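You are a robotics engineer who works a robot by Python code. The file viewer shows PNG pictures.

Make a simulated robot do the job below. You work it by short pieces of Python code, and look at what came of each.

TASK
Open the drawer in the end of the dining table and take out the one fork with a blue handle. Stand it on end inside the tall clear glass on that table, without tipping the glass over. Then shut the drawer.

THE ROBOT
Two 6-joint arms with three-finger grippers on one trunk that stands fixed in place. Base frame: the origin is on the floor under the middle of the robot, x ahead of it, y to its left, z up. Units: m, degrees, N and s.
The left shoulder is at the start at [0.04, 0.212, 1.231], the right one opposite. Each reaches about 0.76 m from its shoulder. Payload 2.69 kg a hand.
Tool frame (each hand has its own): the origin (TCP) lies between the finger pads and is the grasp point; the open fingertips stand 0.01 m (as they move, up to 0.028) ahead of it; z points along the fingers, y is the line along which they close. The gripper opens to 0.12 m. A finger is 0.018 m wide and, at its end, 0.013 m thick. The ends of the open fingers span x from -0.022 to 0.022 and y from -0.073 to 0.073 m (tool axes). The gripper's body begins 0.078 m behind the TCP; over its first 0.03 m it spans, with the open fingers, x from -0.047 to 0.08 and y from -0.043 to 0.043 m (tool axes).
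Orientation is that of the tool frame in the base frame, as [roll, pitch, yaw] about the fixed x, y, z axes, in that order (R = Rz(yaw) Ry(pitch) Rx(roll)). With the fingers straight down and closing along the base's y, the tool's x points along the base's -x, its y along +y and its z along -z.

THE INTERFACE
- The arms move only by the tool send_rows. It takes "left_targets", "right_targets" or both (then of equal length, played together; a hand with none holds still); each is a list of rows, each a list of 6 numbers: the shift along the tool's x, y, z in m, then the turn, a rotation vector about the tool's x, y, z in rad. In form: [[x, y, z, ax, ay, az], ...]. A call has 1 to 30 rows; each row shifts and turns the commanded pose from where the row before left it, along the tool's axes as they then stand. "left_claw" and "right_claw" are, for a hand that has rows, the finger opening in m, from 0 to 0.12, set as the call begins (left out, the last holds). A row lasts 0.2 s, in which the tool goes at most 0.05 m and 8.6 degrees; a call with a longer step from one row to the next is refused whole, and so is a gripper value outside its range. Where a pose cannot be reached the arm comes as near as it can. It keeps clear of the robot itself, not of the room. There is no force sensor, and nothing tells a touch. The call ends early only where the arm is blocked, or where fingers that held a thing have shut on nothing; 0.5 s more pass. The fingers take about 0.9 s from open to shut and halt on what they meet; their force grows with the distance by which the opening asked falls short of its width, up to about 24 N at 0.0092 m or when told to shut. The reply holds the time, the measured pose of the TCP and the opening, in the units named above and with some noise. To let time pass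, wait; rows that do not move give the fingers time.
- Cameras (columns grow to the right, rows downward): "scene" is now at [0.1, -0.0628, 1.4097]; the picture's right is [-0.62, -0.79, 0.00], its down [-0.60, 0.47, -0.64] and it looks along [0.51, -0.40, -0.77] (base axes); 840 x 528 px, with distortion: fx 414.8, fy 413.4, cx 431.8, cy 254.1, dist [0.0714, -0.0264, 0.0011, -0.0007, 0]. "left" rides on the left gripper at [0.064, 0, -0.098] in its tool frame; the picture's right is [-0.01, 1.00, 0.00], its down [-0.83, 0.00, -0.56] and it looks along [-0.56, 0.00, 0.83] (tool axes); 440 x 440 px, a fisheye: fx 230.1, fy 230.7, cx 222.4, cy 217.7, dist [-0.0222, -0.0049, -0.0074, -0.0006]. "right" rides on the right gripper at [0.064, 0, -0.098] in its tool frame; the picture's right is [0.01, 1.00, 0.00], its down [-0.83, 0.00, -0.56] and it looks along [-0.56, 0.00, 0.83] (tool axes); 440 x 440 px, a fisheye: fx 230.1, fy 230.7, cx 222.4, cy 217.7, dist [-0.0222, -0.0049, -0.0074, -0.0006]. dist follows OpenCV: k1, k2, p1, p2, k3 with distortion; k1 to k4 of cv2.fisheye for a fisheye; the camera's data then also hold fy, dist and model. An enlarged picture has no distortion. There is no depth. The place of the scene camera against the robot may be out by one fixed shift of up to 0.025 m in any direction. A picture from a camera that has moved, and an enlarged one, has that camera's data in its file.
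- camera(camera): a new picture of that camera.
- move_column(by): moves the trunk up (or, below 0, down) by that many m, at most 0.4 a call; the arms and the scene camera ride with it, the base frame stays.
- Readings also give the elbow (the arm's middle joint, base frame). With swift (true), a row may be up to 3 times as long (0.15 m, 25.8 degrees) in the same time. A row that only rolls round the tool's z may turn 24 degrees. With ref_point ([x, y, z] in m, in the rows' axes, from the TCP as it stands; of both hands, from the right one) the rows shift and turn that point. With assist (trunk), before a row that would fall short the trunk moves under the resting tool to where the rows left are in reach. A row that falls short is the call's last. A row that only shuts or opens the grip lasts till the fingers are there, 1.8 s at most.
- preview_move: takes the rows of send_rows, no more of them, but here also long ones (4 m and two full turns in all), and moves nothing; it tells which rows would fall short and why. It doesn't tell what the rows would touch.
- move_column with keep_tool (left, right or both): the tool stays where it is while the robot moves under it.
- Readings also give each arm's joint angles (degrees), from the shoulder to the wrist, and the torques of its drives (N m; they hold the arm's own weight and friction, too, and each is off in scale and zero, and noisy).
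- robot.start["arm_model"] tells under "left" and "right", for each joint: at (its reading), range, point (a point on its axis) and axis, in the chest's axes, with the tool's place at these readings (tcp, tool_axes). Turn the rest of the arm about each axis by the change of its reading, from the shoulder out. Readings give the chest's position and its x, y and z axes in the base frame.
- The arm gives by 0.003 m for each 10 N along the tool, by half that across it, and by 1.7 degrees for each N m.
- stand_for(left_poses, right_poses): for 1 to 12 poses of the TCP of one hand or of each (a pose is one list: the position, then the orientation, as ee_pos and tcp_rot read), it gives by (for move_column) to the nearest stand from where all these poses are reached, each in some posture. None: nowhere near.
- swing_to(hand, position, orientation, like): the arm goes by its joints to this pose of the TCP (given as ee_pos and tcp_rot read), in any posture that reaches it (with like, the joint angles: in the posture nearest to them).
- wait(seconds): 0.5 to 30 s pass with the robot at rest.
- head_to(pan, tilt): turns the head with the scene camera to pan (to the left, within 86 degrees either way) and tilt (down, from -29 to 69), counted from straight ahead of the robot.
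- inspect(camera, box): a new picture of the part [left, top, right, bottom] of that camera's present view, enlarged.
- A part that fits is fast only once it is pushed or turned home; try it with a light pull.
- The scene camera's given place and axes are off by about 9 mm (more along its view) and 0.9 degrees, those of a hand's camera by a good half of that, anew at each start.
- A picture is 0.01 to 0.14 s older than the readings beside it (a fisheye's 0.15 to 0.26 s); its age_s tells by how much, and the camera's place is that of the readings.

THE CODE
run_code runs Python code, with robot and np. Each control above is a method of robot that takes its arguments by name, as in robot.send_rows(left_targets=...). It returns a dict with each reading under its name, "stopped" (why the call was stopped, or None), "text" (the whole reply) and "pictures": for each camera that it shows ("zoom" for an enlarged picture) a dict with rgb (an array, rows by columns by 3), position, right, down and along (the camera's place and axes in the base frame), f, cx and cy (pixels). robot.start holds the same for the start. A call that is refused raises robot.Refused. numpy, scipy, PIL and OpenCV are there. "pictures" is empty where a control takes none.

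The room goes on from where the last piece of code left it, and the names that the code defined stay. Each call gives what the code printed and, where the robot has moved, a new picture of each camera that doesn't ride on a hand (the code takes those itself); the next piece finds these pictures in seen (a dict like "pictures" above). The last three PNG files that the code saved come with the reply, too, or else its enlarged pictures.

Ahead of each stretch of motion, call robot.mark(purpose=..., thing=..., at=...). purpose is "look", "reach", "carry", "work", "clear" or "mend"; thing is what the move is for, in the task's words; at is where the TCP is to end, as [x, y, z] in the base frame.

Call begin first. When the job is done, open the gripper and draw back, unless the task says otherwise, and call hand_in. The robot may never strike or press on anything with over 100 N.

Request:
begin()

```text
The code runs in /workdir/runs/start0.
clock: 0.0
left_ee_pos: [0.5518, 0.2125, 1.0054]
left_tcp_rot: [-180.0, 0.1, -179.9]
left_grip_width: 0.1199
left_joint angles: [68.7, 0.0, 0.0, 46.0, 0.0, -114.8, 0.0]
left_joint torques: [16.13, 0.3, -0.4, 4.41, -0.05, -0.02, -0.1]
left_elbow: [0.3235, 0.2105, 1.1514]
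right_ee_pos: [0.2745, -0.4016, 1.1642]
right_tcp_rot: [179.9, 0.0, -180.0]
right_grip_width: 0.1199
right_joint angles: [9.8, 120.3, 0.0, 114.3, 121.6, -87.1, 20.8]
right_joint torques: [5.33, 9.62, -0.11, -3.3, 0.14, 0.09, -0.05]
right_elbow: [0.0397, -0.4621, 1.3823]
trunk travel left (down, up): [-0.358, 0.139]
chest position: [-0.0002, -0.0003, 1.2316]
chest axes: [[1.0, 0.0002, -0.0002], [-0.0002, 1.0, 0.0001], [0.0002, -0.0001, 1.0]]
head pan, tilt: [-38.1, 49.9]
at 0 s; pictures: scene
```

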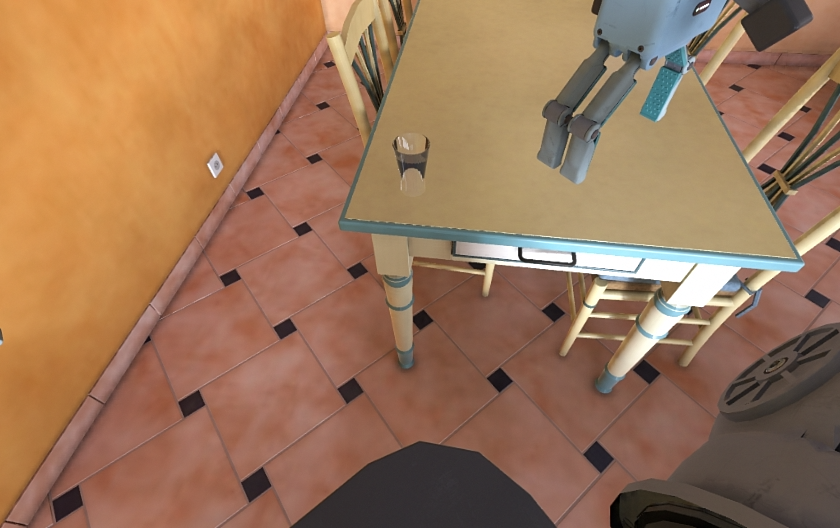

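```python
import json
s=robot.start
for k,v in s.items():
    if k not in('pictures','text'): print(k, v)
p=s['pictures']['scene']
print({k:v for k,v in p.items() if k!='rgb'})
from PIL import Image
z=robot.inspect(camera='scene',box=[420,190,680,320])
print({k:v for k,v in z['pictures']['zoom'].items() if k!='rgb'}, z['pictures']['zoom']['rgb'].shape)
Image.fromarray(z['pictures']['zoom']['rgb']).save('a.png')
z2=robot.inspect(camera='scene',box=[350,110,470,230])
Image.fromarray(z2['pictures']['zoom']['rgb']).save('b.png')
r=robot.camera(camera='right'); l=robot.camera(camera='left')
print({k:v for k,v in r['pictures']['right'].items() if k!='rgb'})
Image.fromarray(np.hstack([l['pictures']['left']['rgb'],r['pictures']['right']['rgb']])).resize((1760,880),Image.LANCZOS).save('c.png')
```

```text
stopped None
clock 0.0
left_ee_pos [0.5518, 0.2125, 1.0054]
left_tcp_rot [-180.0, 0.1, -179.9]
left_grip_width 0.1199
left_joint angles [68.7, 0.0, 0.0, 46.0, 0.0, -114.8, 0.0]
left_joint torques [16.13, 0.3, -0.4, 4.41, -0.05, -0.02, -0.1]
left_elbow [0.3235, 0.2105, 1.1514]
right_ee_pos [0.2745, -0.4016, 1.1642]
right_tcp_rot [179.9, 0.0, -180.0]
right_grip_width 0.1199
right_joint angles [9.8, 120.3, 0.0, 114.3, 121.6, -87.1, 20.8]
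right_joint torques [5.33, 9.62, -0.11, -3.3, 0.14, 0.09, -0.05]
right_elbow [0.0397, -0.4621, 1.3823]
trunk travel left (down, up) [-0.358, 0.139]
chest position [-0.0002, -0.0003, 1.2316]
chest axes [[1.0, 0.0002, -0.0002], [-0.0002, 1.0, 0.0001], [0.0002, -0.0001, 1.0]]
head pan, tilt [-38.1, 49.9]
arm_model {'left': {'at': [68.73, -0.01, 0.0, 46.04, -0.03, -114.77, -0.04], 'range': [[-66.0, 170.0], [-23.0, 147.0], [0.0, 0.0], [2.0, 144.0], [-164.0, 164.0], [-115.0, 115.0], [-172.0, 172.0]], 'point': [[0.0398, 0.1475, 0.0001], [0.0398, 0.2122, 0.0001], [0.1217, 0.2122, -0.0318], [0.323, 0.2122, -0.0804], [0.404, 0.2122, -0.0735], [0.5515, 0.2122, -0.0054], [0.5515, 0.2122, -0.0604]], 'axis': [[0.0, -1.0, 0.0001], [0.3625, 0.0001, 0.932], [0.0, 0.0, 0.0], [-0.0001, -1.0, 0.0002], [-0.9079, 0.0, -0.4191], [0.0001, -1.0, -0.0002], [-0.0002, -0.0002, 1.0]], 'slides': [False, False, False, False, False, False, False], 'tcp': [0.5515, 0.2122, -0.2258], 'tool_axes': [[-1.0, 0.0007, -0.0002], [0.0007, 1.0, 0.0002], [0.0002, 0.0002, -1.0]]}, 'right': {'at': [9.78, 120.32, 0.0, 114.33, 121.6, -87.12, 20.85], 'range': [[-66.0, 170.0], [-23.0, 147.0], [0.0, 0.0], [2.0, 144.0], [-164.0, 164.0], [-115.0, 115.0], [-172.0, 172.0]], 'point': [[0.0398, -0.1472, 0.0001], [0.0398, -0.2119, 0.0001], [0.0322, -0.2878, 0.0439], [0.0419, -0.4649, 0.1507], [0.1224, -0.4595, 0.1614], [0.2739, -0.4018, 0.1532], [0.274, -0.4018, 0.0982]], 'axis': [[0.0, -1.0, 0.0001], [-0.9854, 0.0, -0.17], [0.0, 0.0, 0.0], [-0.1467, 0.505, 0.8506], [0.9333, 0.3556, -0.0501], [0.3561, -0.9344, 0.0001], [0.0001, -0.0001, -1.0]], 'slides': [False, False, False, False, False, False, False], 'tcp': [0.274, -0.4018, -0.0672], 'tool_axes': [[-1.0, -0.0003, -0.0001], [-0.0003, 1.0, -0.0001], [0.0001, -0.0001, -1.0]]}}
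{'position': array([ 0.1   , -0.0628,  1.4097]), 'right': array([-0.6174, -0.7866,  0.    ]), 'down': array([-0.602 ,  0.4725, -0.6436]), 'along': array([ 0.5063, -0.3974, -0.7653]), 'f': 414.8, 'cx': 431.8, 'cy': 254.1, 'fy': 413.4, 'dist': array([ 0.0714, -0.0264,  0.0011, -0.0007,  0.    ]), 'model': 'radial', 'age_s': 0.046}
{'position': array([ 0.1   , -0.0628,  1.4097]), 'right': array([-0.6174, -0.7866,  0.    ]), 'down': array([-0.602 ,  0.4725, -0.6436]), 'along': array([ 0.5063, -0.3974, -0.7653]), 'f': 1365.7, 'cx': 38.7, 'cy': 260.0, 'age_s': 0.046} (526, 840, 3)
{'position': array([ 0.2113, -0.4016,  1.2619]), 'right': array([-4.7e-03,  1.0e+00,  2.0e-04]), 'down': array([0.8314, 0.0039, 0.5557]), 'along': array([ 0.5557,  0.0027, -0.8314]), 'f': 230.1, 'cx': 222.4, 'cy': 217.7, 'fy': 230.7, 'dist': array([-0.0222, -0.0049, -0.0074, -0.0006]), 'model': 'fisheye', 'age_s': 0.229}
at 0 s; pictures: a.png, b.png, c.png
```

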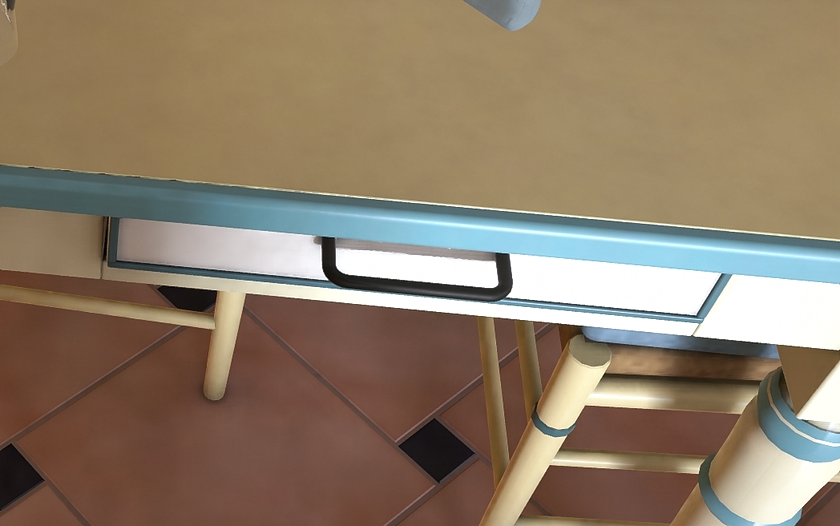

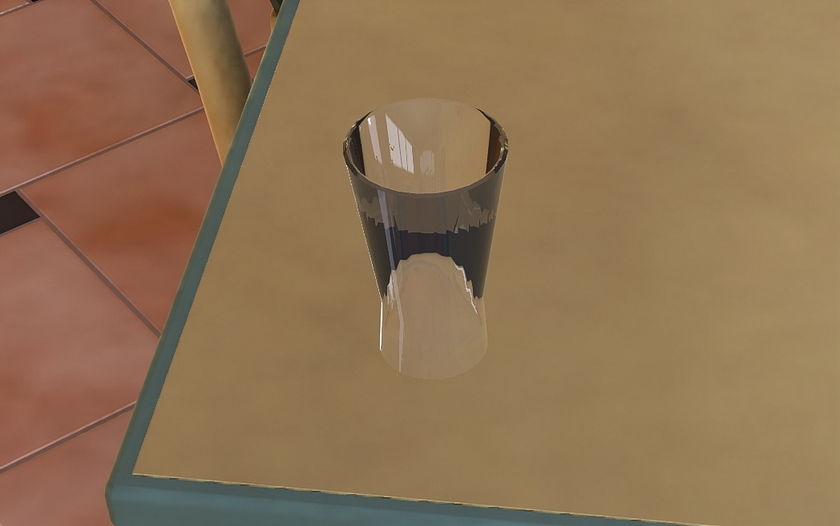

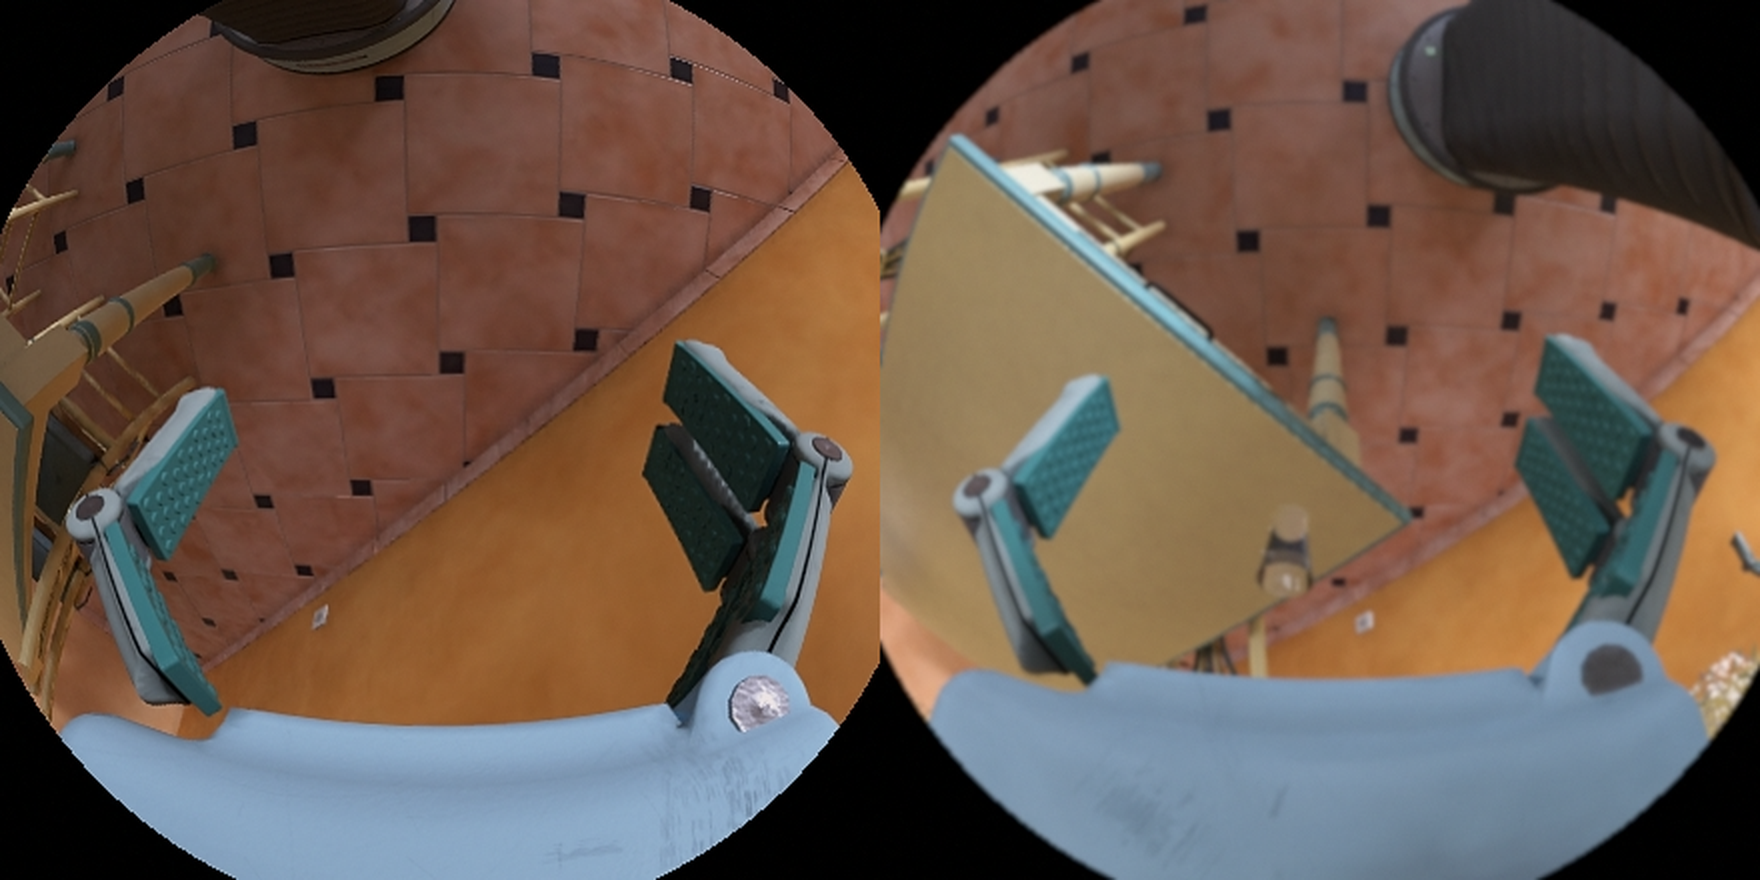

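```python
import cv2
from scipy.spatial.transform import Rotation as Rot
np.set_printoptions(precision=4,suppress=True,linewidth=160)
def ray(p,u,v):
    fx=p['f'];fy=p.get('fy',fx)
    K=np.array([[fx,0,p['cx']],[0,fy,p['cy']],[0,0,1.]])
    pt=np.array([[[u,v]]],float)
    m=p.get('model')
    if m=='fisheye': x,y=cv2.fisheye.undistortPoints(pt,K,np.array(p['dist'],float))[0,0]
    elif m: x,y=cv2.undistortPoints(pt,K,np.array(p['dist'],float))[0,0]
    else: x,y=(u-p['cx'])/fx,(v-p['cy'])/fy
    d=x*np.array(p['right'])+y*np.array(p['down'])+np.array(p['along'])
    return np.array(p['position'],float),d/np.linalg.norm(d)
def proj(p,X):
    X=np.atleast_2d(np.array(X,float))-p['position']
    c=np.stack([X@p['right'],X@p['down'],X@p['along']],1)
    fx=p['f'];fy=p.get('fy',fx)
    K=np.array([[fx,0,p['cx']],[0,fy,p['cy']],[0,0,1.]])
    m=p.get('model')
    if m=='fisheye': return cv2.fisheye.projectPoints(c[None],np.zeros(3),np.zeros(3),K,np.array(p['dist'],float))[0][0]
    return cv2.projectPoints(c,np.zeros(3),np.zeros(3),K,np.array(p['dist'],float) if m else np.zeros(5))[0][:,0]
def onz(p,u,v,z):
    o,d=ray(p,u,v); return o+d*(z-o[2])/d[2]
def tri(*rs):
    A=np.zeros((3,3));b=np.zeros(3)
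    for o,d in rs:
        M=np.eye(3)-np.outer(d,d);A+=M;b+=M@o
    X=np.linalg.solve(A,b)
    return X,[round(float(np.linalg.norm(np.cross(X-o,d))),4) for o,d in rs]
S0=s['pictures']['scene'];R0=r['pictures']['right'];L0=l['pictures']['left']
ZH=z['pictures']['zoom'];ZG=z2['pictures']['zoom']
print('corner L',tri(ray(S0,341,221),ray(R0,(1411-880)/2,519/2)))
print('corner R',tri(ray(S0,803,262),ray(R0,(953-880)/2,134/2)))
print('leg L foot',onz(S0,406,365,0),onz(R0,(1326-880)/2,322/2,0),onz(L0,210/2,262/2,0))
print('leg R foot',onz(S0,604,389,0),onz(R0,(1155-880)/2,171/2,0))
print('glass base',tri(ray(ZG,433,342),ray(R0,(1291-880)/2,522/2)))
print('glass top',tri(ray(ZG,426,146),ray(R0,(1285-880)/2,578/2)))
zs=[]
for nm,cam,box in [('a','right',[100,110,200,210]),('b','right',[170,225,280,315]),('c','scene',[320,190,440,290])]:
    zz=robot.inspect(camera=cam,box=box)['pictures']['zoom']; zs.append(zz); Image.fromarray(zz['rgb']).save(nm+'.png'); print(zz['rgb'].shape)
```

```text
corner L (array([ 0.6605, -0.2799,  0.8147]), [0.0098, 0.0098])
corner R (array([ 0.08  , -0.8287,  0.8432]), [0.0103, 0.0103])
leg L foot [ 0.6777 -0.3981  0.    ] [ 0.662  -0.3959  0.    ] [ 0.6788 -0.4025  0.    ]
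leg R foot [ 0.1891 -0.8857  0.    ] [ 0.1912 -0.865   0.    ]
glass base (array([ 0.6474, -0.4449,  0.8261]), [0.005, 0.005])
glass top (array([ 0.6474, -0.4472,  0.9292]), [0.0105, 0.0105])
(440, 440, 3)
(440, 440, 3)
(526, 840, 3)
at 0 s; pictures: a.png, b.png, c.png
```

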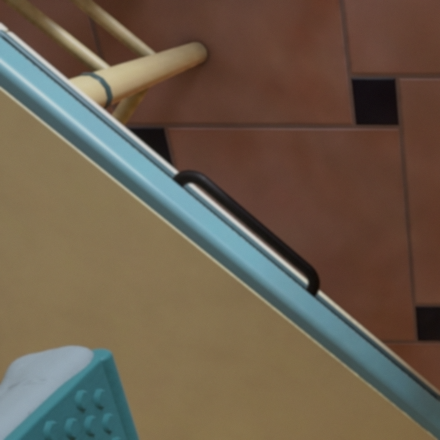

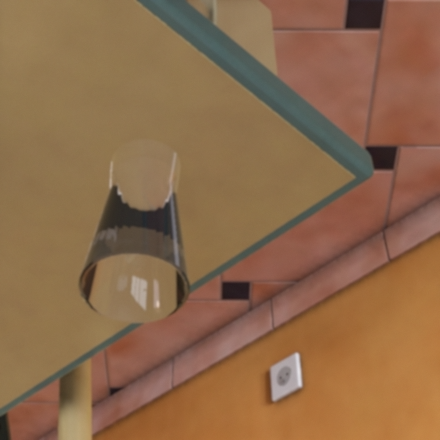

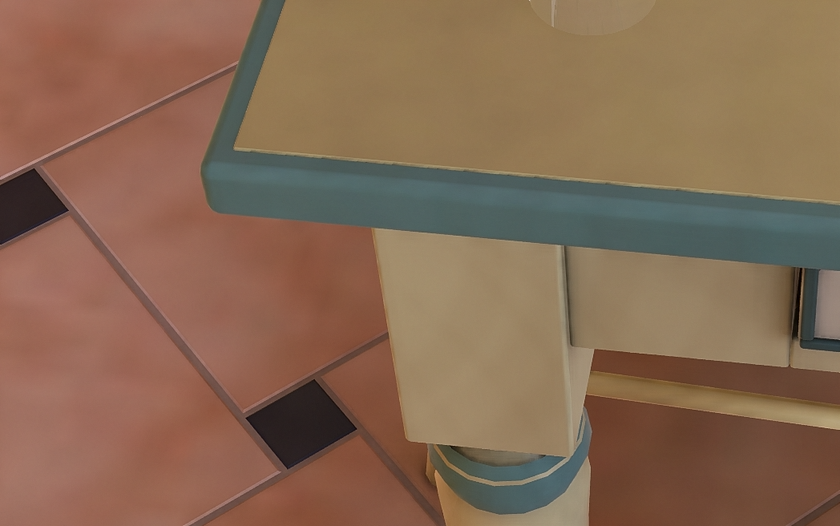

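```python
from scipy import ndimage as ni
def dots(p,minA=8,maxA=900):
    im=p['rgb'].astype(float)
    R,G,B=im[...,0],im[...,1],im[...,2]
    Rm=ni.median_filter(R,size=41 if im.shape[1]>500 else 25)
    m=(R<0.62*Rm)&(Rm>50)
    lab,n=ni.label(m);out=[]
    for i in range(1,n+1):
        ys,xs=np.nonzero(lab==i)
        if not(minA<=len(ys)<=maxA):continue
        rect=cv2.minAreaRect(np.stack([xs,ys],1).astype(np.float32))
        w,h=rect[1][0]+1,rect[1][1]+1
        if len(ys)/(w*h)<0.6 or max(w,h)/min(w,h)>2.6: continue
        out.append((xs.mean(),ys.mean(),len(ys)))
    return out
D={}
ims=[]
for nm,p in [('S',S0),('R',R0),('L',L0)]:
    d=dots(p);im=cv2.resize(p['rgb'],None,fx=2,fy=2,interpolation=cv2.INTER_CUBIC)
    D[nm]=[]
    for i,(u,v,a) in enumerate(d):
        X=onz(p,u,v,0);D[nm].append((u,v,X))
        print(nm,i,round(u,1),round(v,1),a,X[:2])
        cv2.circle(im,(int(2*u+1),int(2*v+1)),2,(0,255,0),-1);cv2.putText(im,str(i),(int(2*u+10),int(2*v)),0,0.6,(255,255,0),2)
    Image.fromarray(im).save(nm+'.png')
```

```text
S 0 596.0 6.2 104 [ 2.3456 -3.6021]
S 1 807.7 16.2 74 [ 1.1408 -4.6813]
S 2 599.2 31.5 24 [ 2.0153 -3.222 ]
S 3 640.3 48.3 29 [ 1.6441 -3.2141]
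S 4 397.4 52.0 8 [ 2.7238 -1.8007]
S 5 633.4 56.3 119 [ 1.601  -3.0718]
S 6 329.1 64.0 44 [ 2.8638 -1.3114]
S 7 603.0 69.3 26 [ 1.6185 -2.7552]
S 8 735.9 87.6 56 [ 0.9313 -3.1897]
S 9 322.5 105.4 63 [ 2.4142 -1.0105]
S 10 805.0 108.8 42 [ 0.5532 -3.2532]
S 11 277.1 131.9 15 [ 2.3185 -0.6635]
S 12 785.8 136.0 86 [ 0.494  -2.8839]
S 13 314.1 158.4 92 [ 1.9676 -0.7126]
S 14 766.2 168.4 105 [ 0.4231 -2.5155]
S 15 772.0 191.5 131 [ 0.3206 -2.3568]
S 16 254.8 192.8 124 [ 1.8948 -0.3474]
S 17 778.1 200.6 158 [ 0.272  -2.3124]
S 18 302.2 228.7 153 [ 1.5262 -0.4169]
S 19 833.6 243.7 121 [-0.001  -2.2115]
S 20 477.2 265.3 107 [ 0.861  -0.9106]
S 21 357.0 270.3 193 [ 1.1591 -0.4865]
S 22 229.8 277.4 208 [ 1.4536 -0.0531]
S 23 660.2 293.5 46 [ 0.2988 -1.393 ]
S 24 817.1 298.2 245 [-0.0814 -1.8489]
S 25 553.1 311.7 241 [ 0.5024 -0.9879]
S 26 403.5 307.9 10 [ 0.8808 -0.5319]
S 27 421.6 319.5 242 [ 0.7933 -0.5564]
S 28 284.8 328.3 271 [ 1.0872 -0.1237]
S 29 646.0 371.4 347 [ 0.1398 -1.055 ]
S 30 499.3 379.6 344 [ 0.4315 -0.6245]
S 31 350.0 390.1 363 [ 0.723  -0.1934]
S 32 191.1 403.3 409 [1.0153 0.2388]
S 33 598.2 456.7 506 [ 0.0691 -0.6932]
S 34 837.6 448.0 31 [-0.3562 -1.2974]
S 35 255.7 484.2 579 [0.6517 0.168 ]
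S 36 67.1 503.1 620 [0.9433 0.5996]
R 0 338.8 0.7 13 [-0.461   0.2719]
R 1 157.1 7.1 85 [-0.2899 -0.752 ]
R 2 99.8 30.8 67 [-0.221  -1.1026]
R 3 236.8 45.4 114 [-0.0068 -0.3284]
R 4 55.5 57.9 43 [-0.1511 -1.4569]
R 5 168.9 59.6 110 [ 0.0628 -0.6822]
R 6 110.3 78.3 41 [ 0.117  -1.0326]
R 7 24.5 83.9 23 [-0.0759 -1.8045]
R 8 91.2 99.2 31 [ 0.2196 -1.1759]
R 9 311.6 102.3 81 [0.2821 0.0953]
R 10 363.7 102.4 41 [0.2158 0.4514]
R 11 249.1 107.8 116 [ 0.3473 -0.2579]
R 12 183.8 120.1 118 [ 0.416  -0.6111]
R 13 10.3 122.2 10 [ 0.1735 -2.047 ]
R 14 437.5 122.7 11 [0.1487 1.2937]
R 15 6.1 130.9 21 [ 0.2278 -2.1343]
R 16 400.9 152.7 34 [0.4919 0.8752]
R 17 363.5 155.1 56 [0.5611 0.5196]
R 18 315.0 160.0 77 [0.6314 0.1633]
R 19 257.8 167.4 97 [ 0.6987 -0.191 ]
R 20 334.8 175.4 81 [0.724  0.3262]
R 21 198.4 177.9 88 [ 0.7695 -0.5428]
R 22 328.9 194.2 15 [0.8629 0.3142]
R 23 314.6 209.1 49 [0.9818 0.2313]
R 24 117.5 213.0 10 [ 1.0185 -1.1354]
R 25 263.9 217.0 59 [ 1.048  -0.1214]
R 26 405.4 218.6 76 [1.0574 1.2045]
R 27 318.8 231.8 12 [1.1766 0.3147]
R 28 408.4 238.3 17 [1.2848 1.3968]
R 29 46.3 245.5 13 [ 1.381  -2.0804]
R 30 267.5 255.9 34 [ 1.4028 -0.0522]
R 31 45.8 260.7 46 [ 1.5989 -2.2283]
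R 32 228.9 290.8 18 [ 1.8236 -0.3369]
R 33 356.6 295.9 8 [2.0747 1.0766]
R 34 102.0 334.5 116 [ 3.0678 -2.1118]
R 35 75.0 332.3 35 [ 3.2597 -2.7391]
L 0 106.4 15.9 16 [ 0.0187 -0.3611]
L 1 272.4 32.4 161 [0.2159 0.4427]
L 2 340.0 34.7 107 [0.1474 0.7952]
L 3 57.7 44.0 63 [ 0.0721 -0.6933]
L 4 194.2 43.8 177 [0.2862 0.0875]
L 5 122.1 67.2 142 [ 0.3558 -0.2684]
L 6 67.2 94.9 96 [ 0.4249 -0.6262]
L 7 349.7 99.1 111 [0.5012 0.8659]
L 8 285.4 102.1 165 [0.5699 0.5122]
L 9 210.6 113.9 180 [0.6408 0.157 ]
L 10 29.8 120.7 59 [ 0.496  -0.9851]
L 11 140.4 132.4 143 [ 0.7114 -0.1987]
L 12 104.7 129.3 18 [ 0.6694 -0.403 ]
L 13 4.5 141.3 24 [ 0.5597 -1.3538]
L 14 86.3 153.3 79 [ 0.7886 -0.5533]
L 15 45.5 165.9 59 [ 0.8238 -0.9198]
L 16 292.2 169.6 131 [0.9234 0.5805]
L 17 225.5 181.0 132 [0.9955 0.227 ]
L 18 161.2 193.6 110 [ 1.0646 -0.129 ]
L 19 26.2 207.1 9 [ 1.1205 -1.31  ]
L 20 72.6 219.2 11 [ 1.2338 -0.8227]
L 21 66.3 222.6 12 [ 1.2627 -0.8988]
L 22 48.8 228.1 25 [ 1.3155 -1.1232]
L 23 180.2 243.5 78 [ 1.422  -0.0593]
L 24 131.4 250.4 51 [ 1.4932 -0.4161]
L 25 18.9 280.8 90 [ 2.1383 -2.28  ]
L 26 151.7 285.0 38 [ 1.8545 -0.3455]
L 27 43.5 285.8 8 [ 2.1005 -1.7314]
L 28 114.4 287.0 29 [ 1.9227 -0.7047]
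L 29 84.4 287.7 19 [ 1.9926 -1.0635]
L 30 384.4 306.3 49 [2.4774 2.092 ]
L 31 104.0 310.6 15 [ 2.3475 -0.9934]
L 32 104.0 351.2 102 [ 3.6322 -1.5891]
at 0 s; pictures: S.png, R.png, L.png
```

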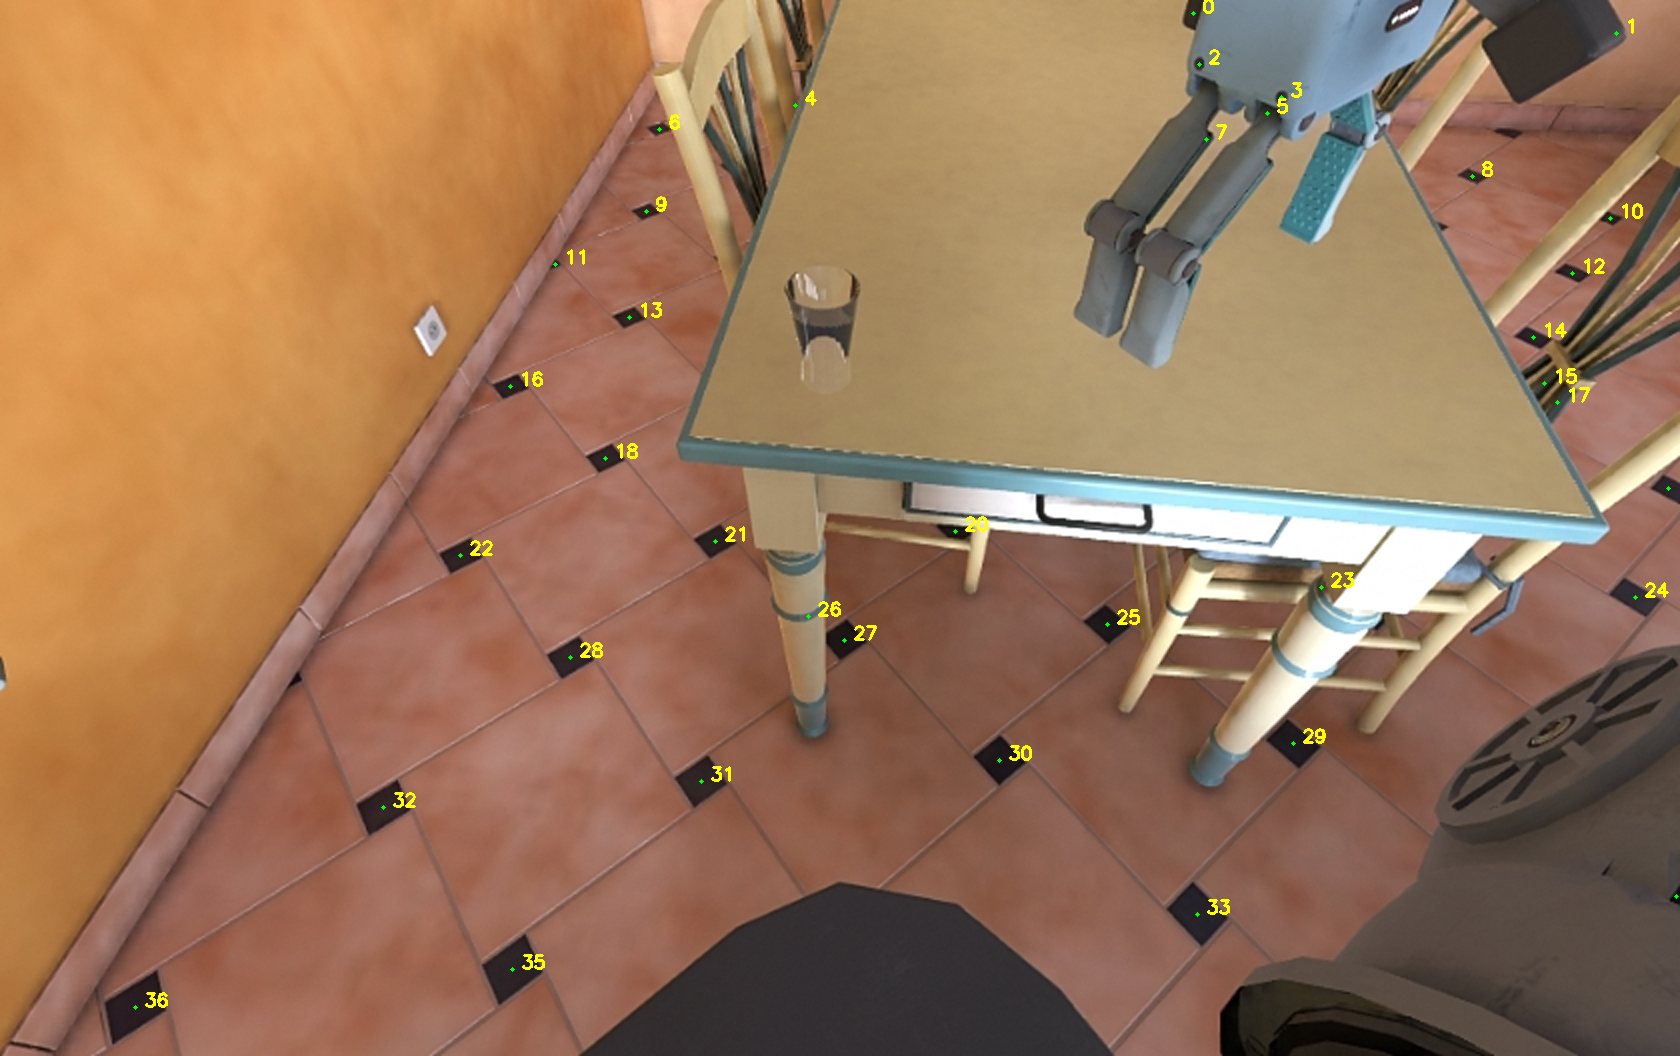

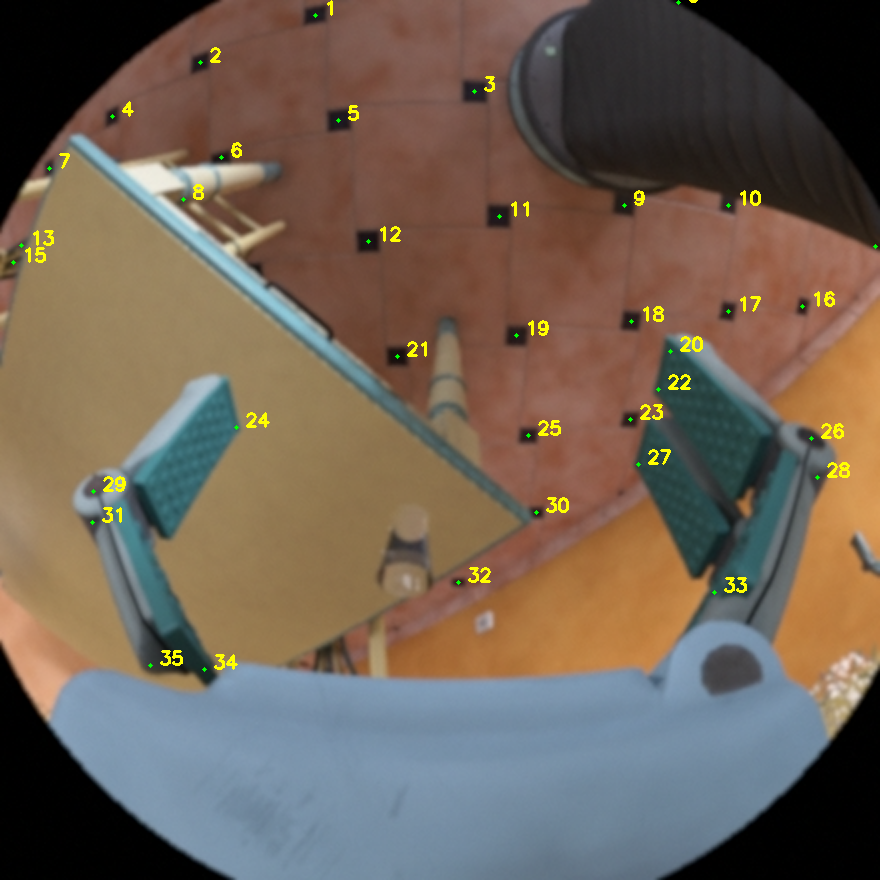

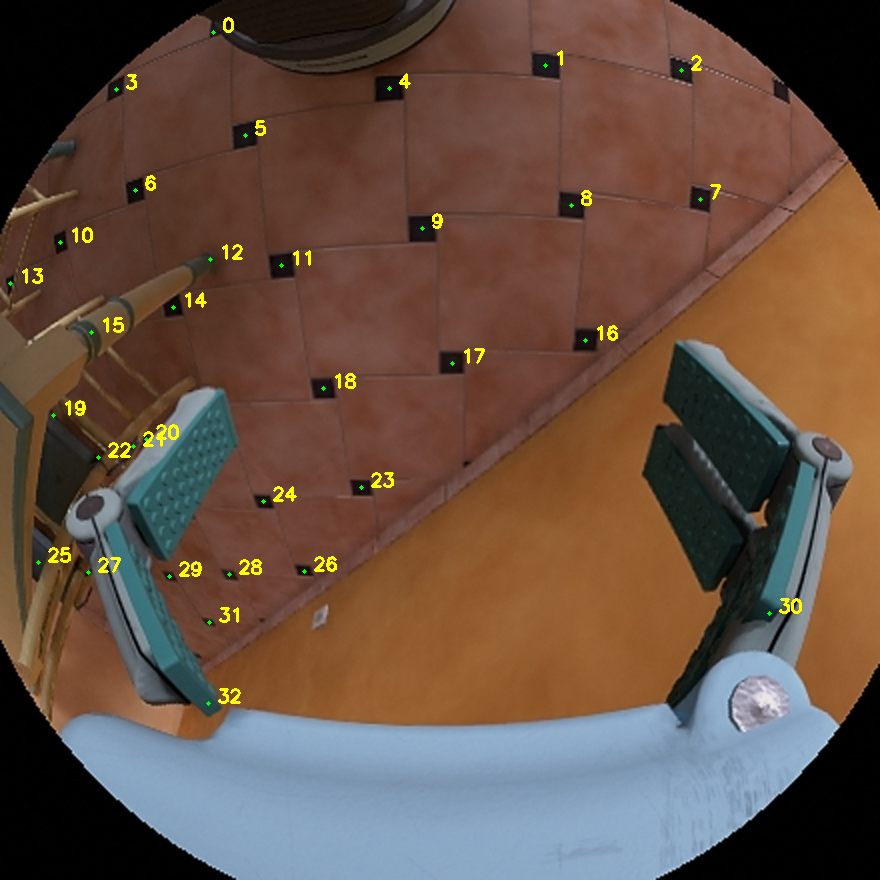

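```python
from scipy.optimize import least_squares
use={'S':[9,13,16,18,21,22,24,25,28,30,31,32,33,35,36,8,12],'R':[1,2,3,4,5,11,12,16,17,18,19,21,25,32],'L':[1,2,3,4,5,6,7,8,9,10,11,16,17,18,23,24,26,28,29,31]}
CAM={'S':S0,'R':R0,'L':L0}
def corr(p,c):
    q=dict(p);M=np.stack([p['right'],p['down'],p['along']],1)
    U,_,Vt=np.linalg.svd(M);M=U@Vt
    q['position']=p['position']+M@c[:3]
    M2=M@Rot.from_rotvec(c[3:]).as_matrix()
    q['right'],q['down'],q['along']=M2.T
    return q
o0=np.array([0.711,-0.198]);a0=np.array([0.355,0.07])
obs=[]
for nm in use:
    for i in use[nm]:
        u,v,X=D[nm][i]
        ij=np.round(np.linalg.solve(np.array([[a0[0],-a0[1]],[a0[1],a0[0]]]),X[:2]-o0))
        obs.append((nm,u,v,ij))
def res(x):
    o=x[:2];a=x[2:4];A=np.array([[a[0],-a[1]],[a[1],a[0]]])
    C={nm:corr(CAM[nm],x[4+6*k:10+6*k]) for k,nm in enumerate('SRL')}
    rr=[]
    for nm,u,v,ij in obs:
        rr+=list((proj(C[nm],[*(o+A@ij),0])[0]-[u,v])/0.3)
    rr+=list(x[4:7]/0.012)+list(x[7:10]/np.radians(0.7))
    for k in(1,2): rr+=list(x[4+6*k:7+6*k]/0.0035)+list(x[7+6*k:10+6*k]/np.radians(0.4))
    return np.array(rr)
sol=least_squares(res,np.r_[o0,a0,np.zeros(18)],loss='soft_l1',x_scale=0.01)
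x=sol.x;print(x[:4],np.linalg.norm(x[2:4]),np.sqrt(np.mean(res(x)[:-18]**2))*0.3)
CC={nm:x[4+6*k:10+6*k] for k,nm in enumerate('SRL')}
for nm in CC: print(nm,CC[nm][:3],np.degrees(CC[nm][3:]))
for q in zs: print({k:v for k,v in q.items() if k!='rgb'})
cS=lambda p:corr(p,CC['S']);cR=lambda p:corr(p,CC['R']);cL=lambda p:corr(p,CC['L'])
print('inner corner L',tri(ray(cS(zs[2]),234,149),ray(cR(zs[1]),355,177)))
print('corner R',tri(ray(cS(S0),803,262),ray(cR(R0),(953-880)/2,134/2)))
print('glass base',tri(ray(cS(ZG),433,342),ray(cR(zs[1]),145,170)))
print('glass top',tri(ray(cS(ZG),426,146),ray(cR(zs[1]),134,288)))
print('handle L',tri(ray(cS(ZH),334,276),ray(cR(zs[0]),313,276)))
print('handle R',tri(ray(cS(ZH),502,291),ray(cR(zs[0]),191,176)))
```

```text
[ 0.7071 -0.1927  0.3544  0.0692] 0.3611255253242385 0.13647384627610493
S [-0.0001  0.003   0.0252] [-0.6228  0.0931 -0.1676]
R [ 0.0006  0.0023 -0.0023] [-0.2174 -0.1807 -0.0502]
L [-0.0003 -0.0017  0.0008] [0.0769 0.1873 0.1915]
{'position': array([ 0.2113, -0.4016,  1.2619]), 'right': array([-0.0047,  1.    ,  0.0002]), 'down': array([0.8314, 0.0039, 0.5557]), 'along': array([ 0.5557,  0.0027, -0.8314]), 'f': 788.2, 'cx': 517.0, 'cy': 459.8, 'age_s': 0.229}
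{'position': array([ 0.2113, -0.4016,  1.2619]), 'right': array([-0.0047,  1.    ,  0.0002]), 'down': array([0.8314, 0.0039, 0.5557]), 'along': array([ 0.5557,  0.0027, -0.8314]), 'f': 841.7, 'cx': 208.7, 'cy': 12.1, 'age_s': 0.229}
{'position': array([ 0.1   , -0.0628,  1.4097]), 'right': array([-0.6174, -0.7866,  0.    ]), 'down': array([-0.602 ,  0.4725, -0.6436]), 'along': array([ 0.5063, -0.3974, -0.7653]), 'f': 2177.4, 'cx': 690.3, 'cy': 336.9, 'age_s': 0.046}
inner corner L (array([ 0.6659, -0.2905,  0.8072]), [0.0029, 0.0029])
corner R (array([ 0.0795, -0.8536,  0.8136]), [0.0014, 0.0014])
glass base (array([ 0.655 , -0.4476,  0.8094]), [0.0047, 0.0047])
glass top (array([ 0.6518, -0.4472,  0.9199]), [0.0027, 0.0027])
handle L (array([ 0.4181, -0.5483,  0.7231]), [0.0009, 0.0009])
handle R (array([ 0.3463, -0.6192,  0.7259]), [0.0027, 0.0027])
at 0 s; pictures: none, as the robot has not moved
```

```python
AM=s['arm_model']['right']
def fk(q,chest=np.array([0,0,1.2316]),full=False):
    pts=np.array(AM['point'],float);ax=np.array(AM['axis'],float);tcp=np.array(AM['tcp'],float);T=np.array(AM['tool_axes'],float).T
    for i in range(7):
        if i==2: continue
        Rm=Rot.from_rotvec(ax[i]/np.linalg.norm(ax[i])*np.radians(q[i]-AM['at'][i])).as_matrix()
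        o=pts[i].copy()
        pts[i+1:]=(pts[i+1:]-o)@Rm.T+o;ax[i+1:]=ax[i+1:]@Rm.T;tcp=Rm@(tcp-o)+o;T=Rm@T
    return (tcp+chest,T,pts+chest) if full else (tcp+chest,T)
RG=np.array(AM['range'],float);IDX=[0,1,3,4,5,6]
def ik(P,Rm,q0,cz=1.2316):
    ch=np.array([0,0,cz])
    def f(v):
        q=np.zeros(7);q[IDX]=v;p,T=fk(q,ch)
        return np.r_[(p-P)*5,Rot.from_matrix(T@Rm.T).as_rotvec()]
    so=least_squares(f,np.clip(np.array(q0,float)[IDX],RG[IDX,0]+1e-3,RG[IDX,1]-1e-3),bounds=(RG[IDX,0],RG[IDX,1]),max_nfev=40)
    q=np.zeros(7);q[IDX]=so.x
    return q,np.linalg.norm(so.fun)
def ikall(P,Rm,cz=1.2316,n=14):
    rng=np.random.default_rng(0);out=[]
    for k in range(n):
        q,e=ik(P,Rm,rng.uniform(RG[:,0],RG[:,1]),cz)
        if e<2e-3 and not any(np.abs(q-o).max()<2 for o in out): out.append(q)
    return out
ZT=0.808
zr=robot.inspect(camera='scene',box=[720,210,840,300])['pictures']['zoom'];Image.fromarray(zr['rgb']).save('a.png')
zh=robot.inspect(camera='scene',box=[490,215,610,290])['pictures']['zoom'];Image.fromarray(zh['rgb']).save('b.png')
zf=robot.inspect(camera='scene',box=[500,0,840,200])['pictures']['zoom'];Image.fromarray(zf['rgb']).save('c.png')
n=np.array([-0.705,0.709,0]);n/=np.linalg.norm(n);up=np.array([0,0,1.])
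H=np.array([0.382,-0.584,0.724])
def Rh(th,sg):
    t=np.radians(th);zz=-n*np.cos(t)-up*np.sin(t);y=sg*(up*np.cos(t)-n*np.sin(t));return np.stack([np.cross(y,zz),y,zz],1)
for sg in(1,-1):
  for cz in(1.2316,1.13):
    for d in(0,0.25):
        print(sg,cz,d,[np.round(q) for q in ikall(H+d*n,Rh(22,sg),cz,10)])
```

```text
1 1.2316 0 [array([   6.,   27.,    0.,   38.,  -98.,  -23., -127.]), array([ 6., 27.,  0., 38., 82., 23., 53.])]
1 1.2316 0.25 [array([ -35.,    8.,    0.,   86.,  -92.,  -41., -145.]), array([-35.,   8.,   0.,  86.,  88.,  41.,  35.])]
1 1.13 0 [array([-12.,  39.,   0.,  81., 143.,  37.,   2.])]
1 1.13 0.25 [array([ -47.,   14.,    0.,  117.,  -69.,  -48., -171.]), array([-47.,  14.,   0., 117., 111.,  48.,   9.])]
-1 1.2316 0 [array([  6.,  27.,   0.,  38., -98., -23.,  53.]), array([   6.,   27.,    0.,   38.,   82.,   23., -127.])]
-1 1.2316 0.25 [array([-35.,   8.,   0.,  86., -92., -41.,  35.]), array([ -35.,    8.,    0.,   86.,   88.,   41., -145.])]
-1 1.13 0 [array([-12.,  39.,   0.,  81., -37., -37.,   2.])]
-1 1.13 0.25 [array([-47.,  14.,   0., 117., -69., -48.,   9.]), array([ -47.,   14.,    0.,  117.,  111.,   48., -171.])]
at 0 s; pictures: a.png, b.png, c.png
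```

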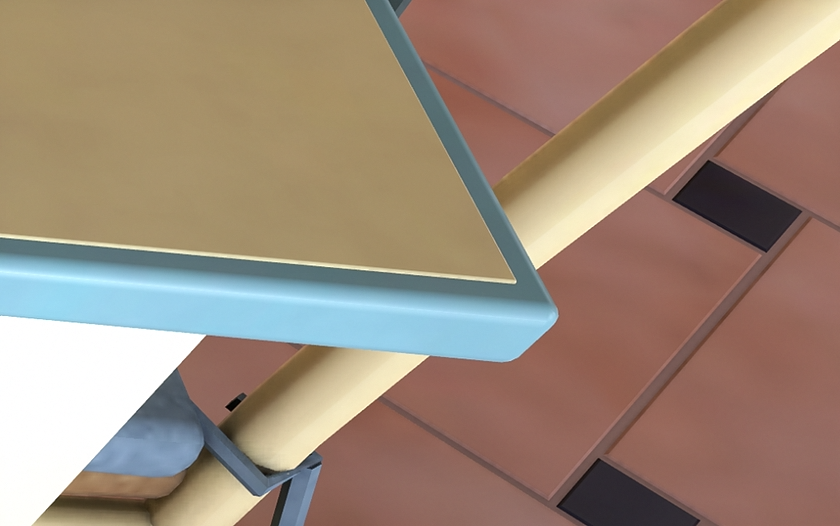

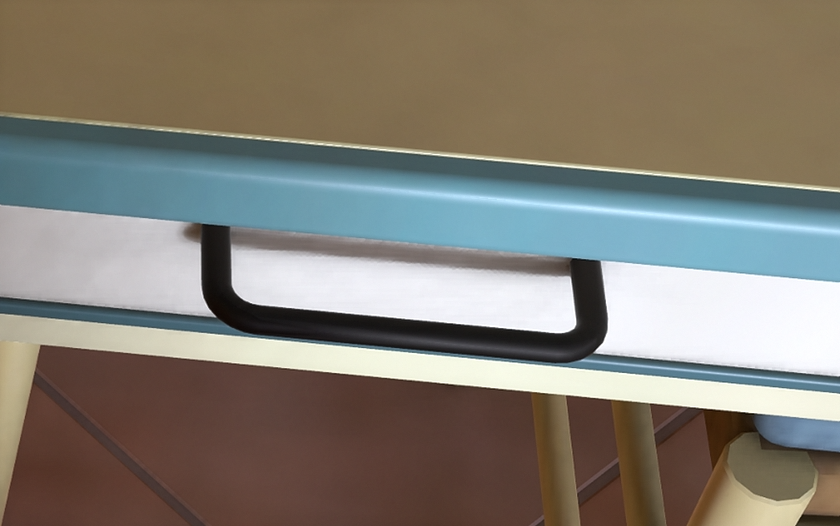

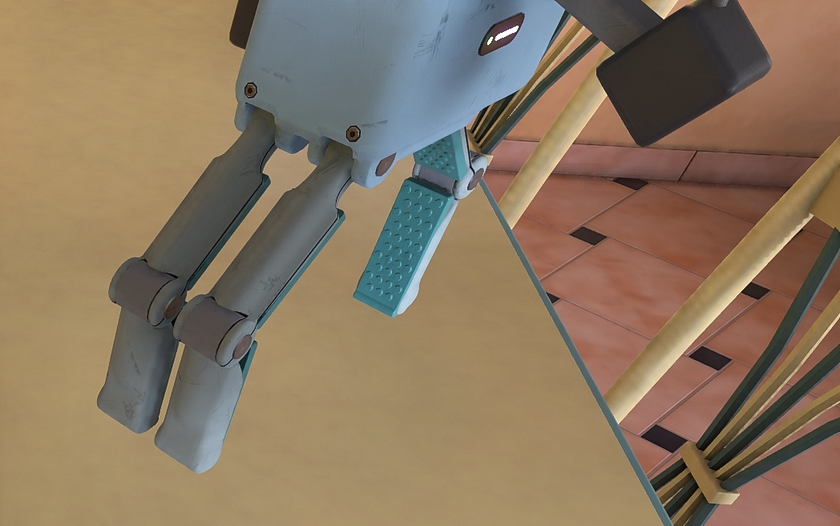

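```python
P0=np.array(s['right_ee_pos']);Rm0=Rot.from_euler('xyz',s['right_tcp_rot'],degrees=True).as_matrix()
tp=np.array([[-0.009,-0.06,0.01],[0.009,-0.06,0.01],[-0.022,0.073,0.01],[0.022,0.073,0.01],[0.022,0.06,0.01]])
print(proj(cS(zf),P0+tp@Rm0.T));print(proj(zf,P0+tp@Rm0.T))
A=onz(cS(zs[2]),234,149,ZT);B=onz(cS(zr),515,281,ZT);print(A,B,np.linalg.norm(A-B))
e=(A-B)/np.linalg.norm(A-B);n=np.cross(up,e);print(e,n,np.degrees(np.arctan2(e[1],e[0])))
C=onz(cS(zr),365,0,ZT);C2=onz(cS(zf),482,185,ZT);print((B-C2)/np.linalg.norm(B-C2))
C3=onz(cS(S0),421,0,ZT);print((A-C3)/np.linalg.norm(A-C3))
def T(X): return np.array([X@e,X@n,X[2]])
def W(a,b,c): return a*e+b*n+c*up
def onn(p,u,v,nn):
    o,d=ray(p,u,v);return o+d*(nn-o@n)/(d@n)
print('inner',T(A),T(B))
print('outer',T(onz(cS(zr),556,314,ZT-0.004)),T(onz(cS(zs[2]),203,170,ZT-0.004)))
ne=T(onz(cS(zr),556,314,ZT-0.004))[1]
print('lower edge',T(onn(cS(zh),400,243,ne)))
print('handle',T(onz(cS(zh),400,332,0.724)),T(onz(cS(zh),216,260,0.724)),T(onz(cS(zh),589,290,0.724)),T(onz(cS(zh),400,318,0.724)),T(onz(cS(zh),400,347,0.724)),T(onz(cS(zh),216,226,0.724)))
print('handle from R',T(onz(cR(zs[0]),254,225,0.724)))
print('drawer sides',T(onn(cS(ZH),101,279,ne-0.06)),T(onn(cS(ZH),694,335,ne-0.06)))
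```

```text
[[337.0519 292.8371]
 [377.0356 313.5207]
 [ 77.3908 405.9727]
 [175.3241 472.0343]
 [200.9704 456.2048]]
[[307.4417 330.7759]
 [344.6088 350.5742]
 [ 61.9743 440.1221]
 [152.6889 502.5848]
 [176.8473 487.5018]]
[ 0.6611 -0.2892  0.808 ] [ 0.0882 -0.8637  0.808 ] 0.8113046865354127
[0.7061 0.7081 0.    ] [-0.7081  0.7061  0.    ] 45.08165978010184
[-0.7054  0.7089  0.    ]
[-0.7062  0.708   0.    ]
inner [ 0.262  -0.6724  0.808 ] [-0.5493 -0.6724  0.808 ]
outer [-0.5602 -0.6641  0.804 ] [ 0.2723 -0.6641  0.804 ]
lower edge [-0.1307 -0.6641  0.7797]
handle [-0.1433 -0.6787  0.724 ] [-0.0904 -0.6997  0.724 ] [-0.1997 -0.7015  0.724 ] [-0.1436 -0.684   0.724 ] [-0.143 -0.673  0.724] [-0.0906 -0.7131  0.724 ]
handle from R [-0.1433 -0.6826  0.724 ]
drawer sides [ 0.0534 -0.7241  0.6459] [-0.3479 -0.7241  0.6466]
at 0 s; pictures: none, as the robot has not moved
```

```python
zq=[]
for cam,box in [('right',[70,170,150,250]),('right',[300,155,390,245]),('left',[70,175,150,255]),('left',[305,160,395,250])]:
    zq.append(robot.inspect(camera=cam,box=box)['pictures']['zoom'])
PL=np.array(s['left_ee_pos']);RmL=Rot.from_euler('xyz',s['left_tcp_rot'],degrees=True).as_matrix()
tp=np.array([[-0.009,-0.06,0.01],[0.009,-0.06,0.01],[-0.022,0.06,0.01],[-0.004,0.06,0.01],[0.004,0.06,0.01],[0.022,0.06,0.01]])
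out=[]
for k,q in enumerate(zq):
    uv=proj(cR(q),P0+tp@Rm0.T) if k<2 else proj(cL(q),PL+tp@RmL.T)
    im=cv2.resize(q['rgb'],None,fx=2,fy=2,interpolation=cv2.INTER_CUBIC)
    for u,v in uv: cv2.circle(im,(int(2*u+1),int(2*v+1)),3,(255,0,0),-1)
    out.append(im);print(uv.round().tolist())
Image.fromarray(np.hstack(out[:2])).save('a.png');Image.fromarray(np.hstack(out[2:])).save('b.png')
```

```text
[[320.0, 237.0], [286.0, 124.0], [1127.0, 314.0], [1158.0, 212.0], [1173.0, 162.0], [1212.0, 35.0]]
[[-599.0, 279.0], [-627.0, 187.0], [55.0, 341.0], [80.0, 259.0], [92.0, 218.0], [124.0, 115.0]]
[[308.0, 249.0], [271.0, 136.0], [1138.0, 314.0], [1169.0, 212.0], [1184.0, 161.0], [1222.0, 32.0]]
[[-610.0, 286.0], [-640.0, 197.0], [41.0, 337.0], [65.0, 256.0], [77.0, 217.0], [107.0, 115.0]]
at 0 s; pictures: a.png, b.png
```

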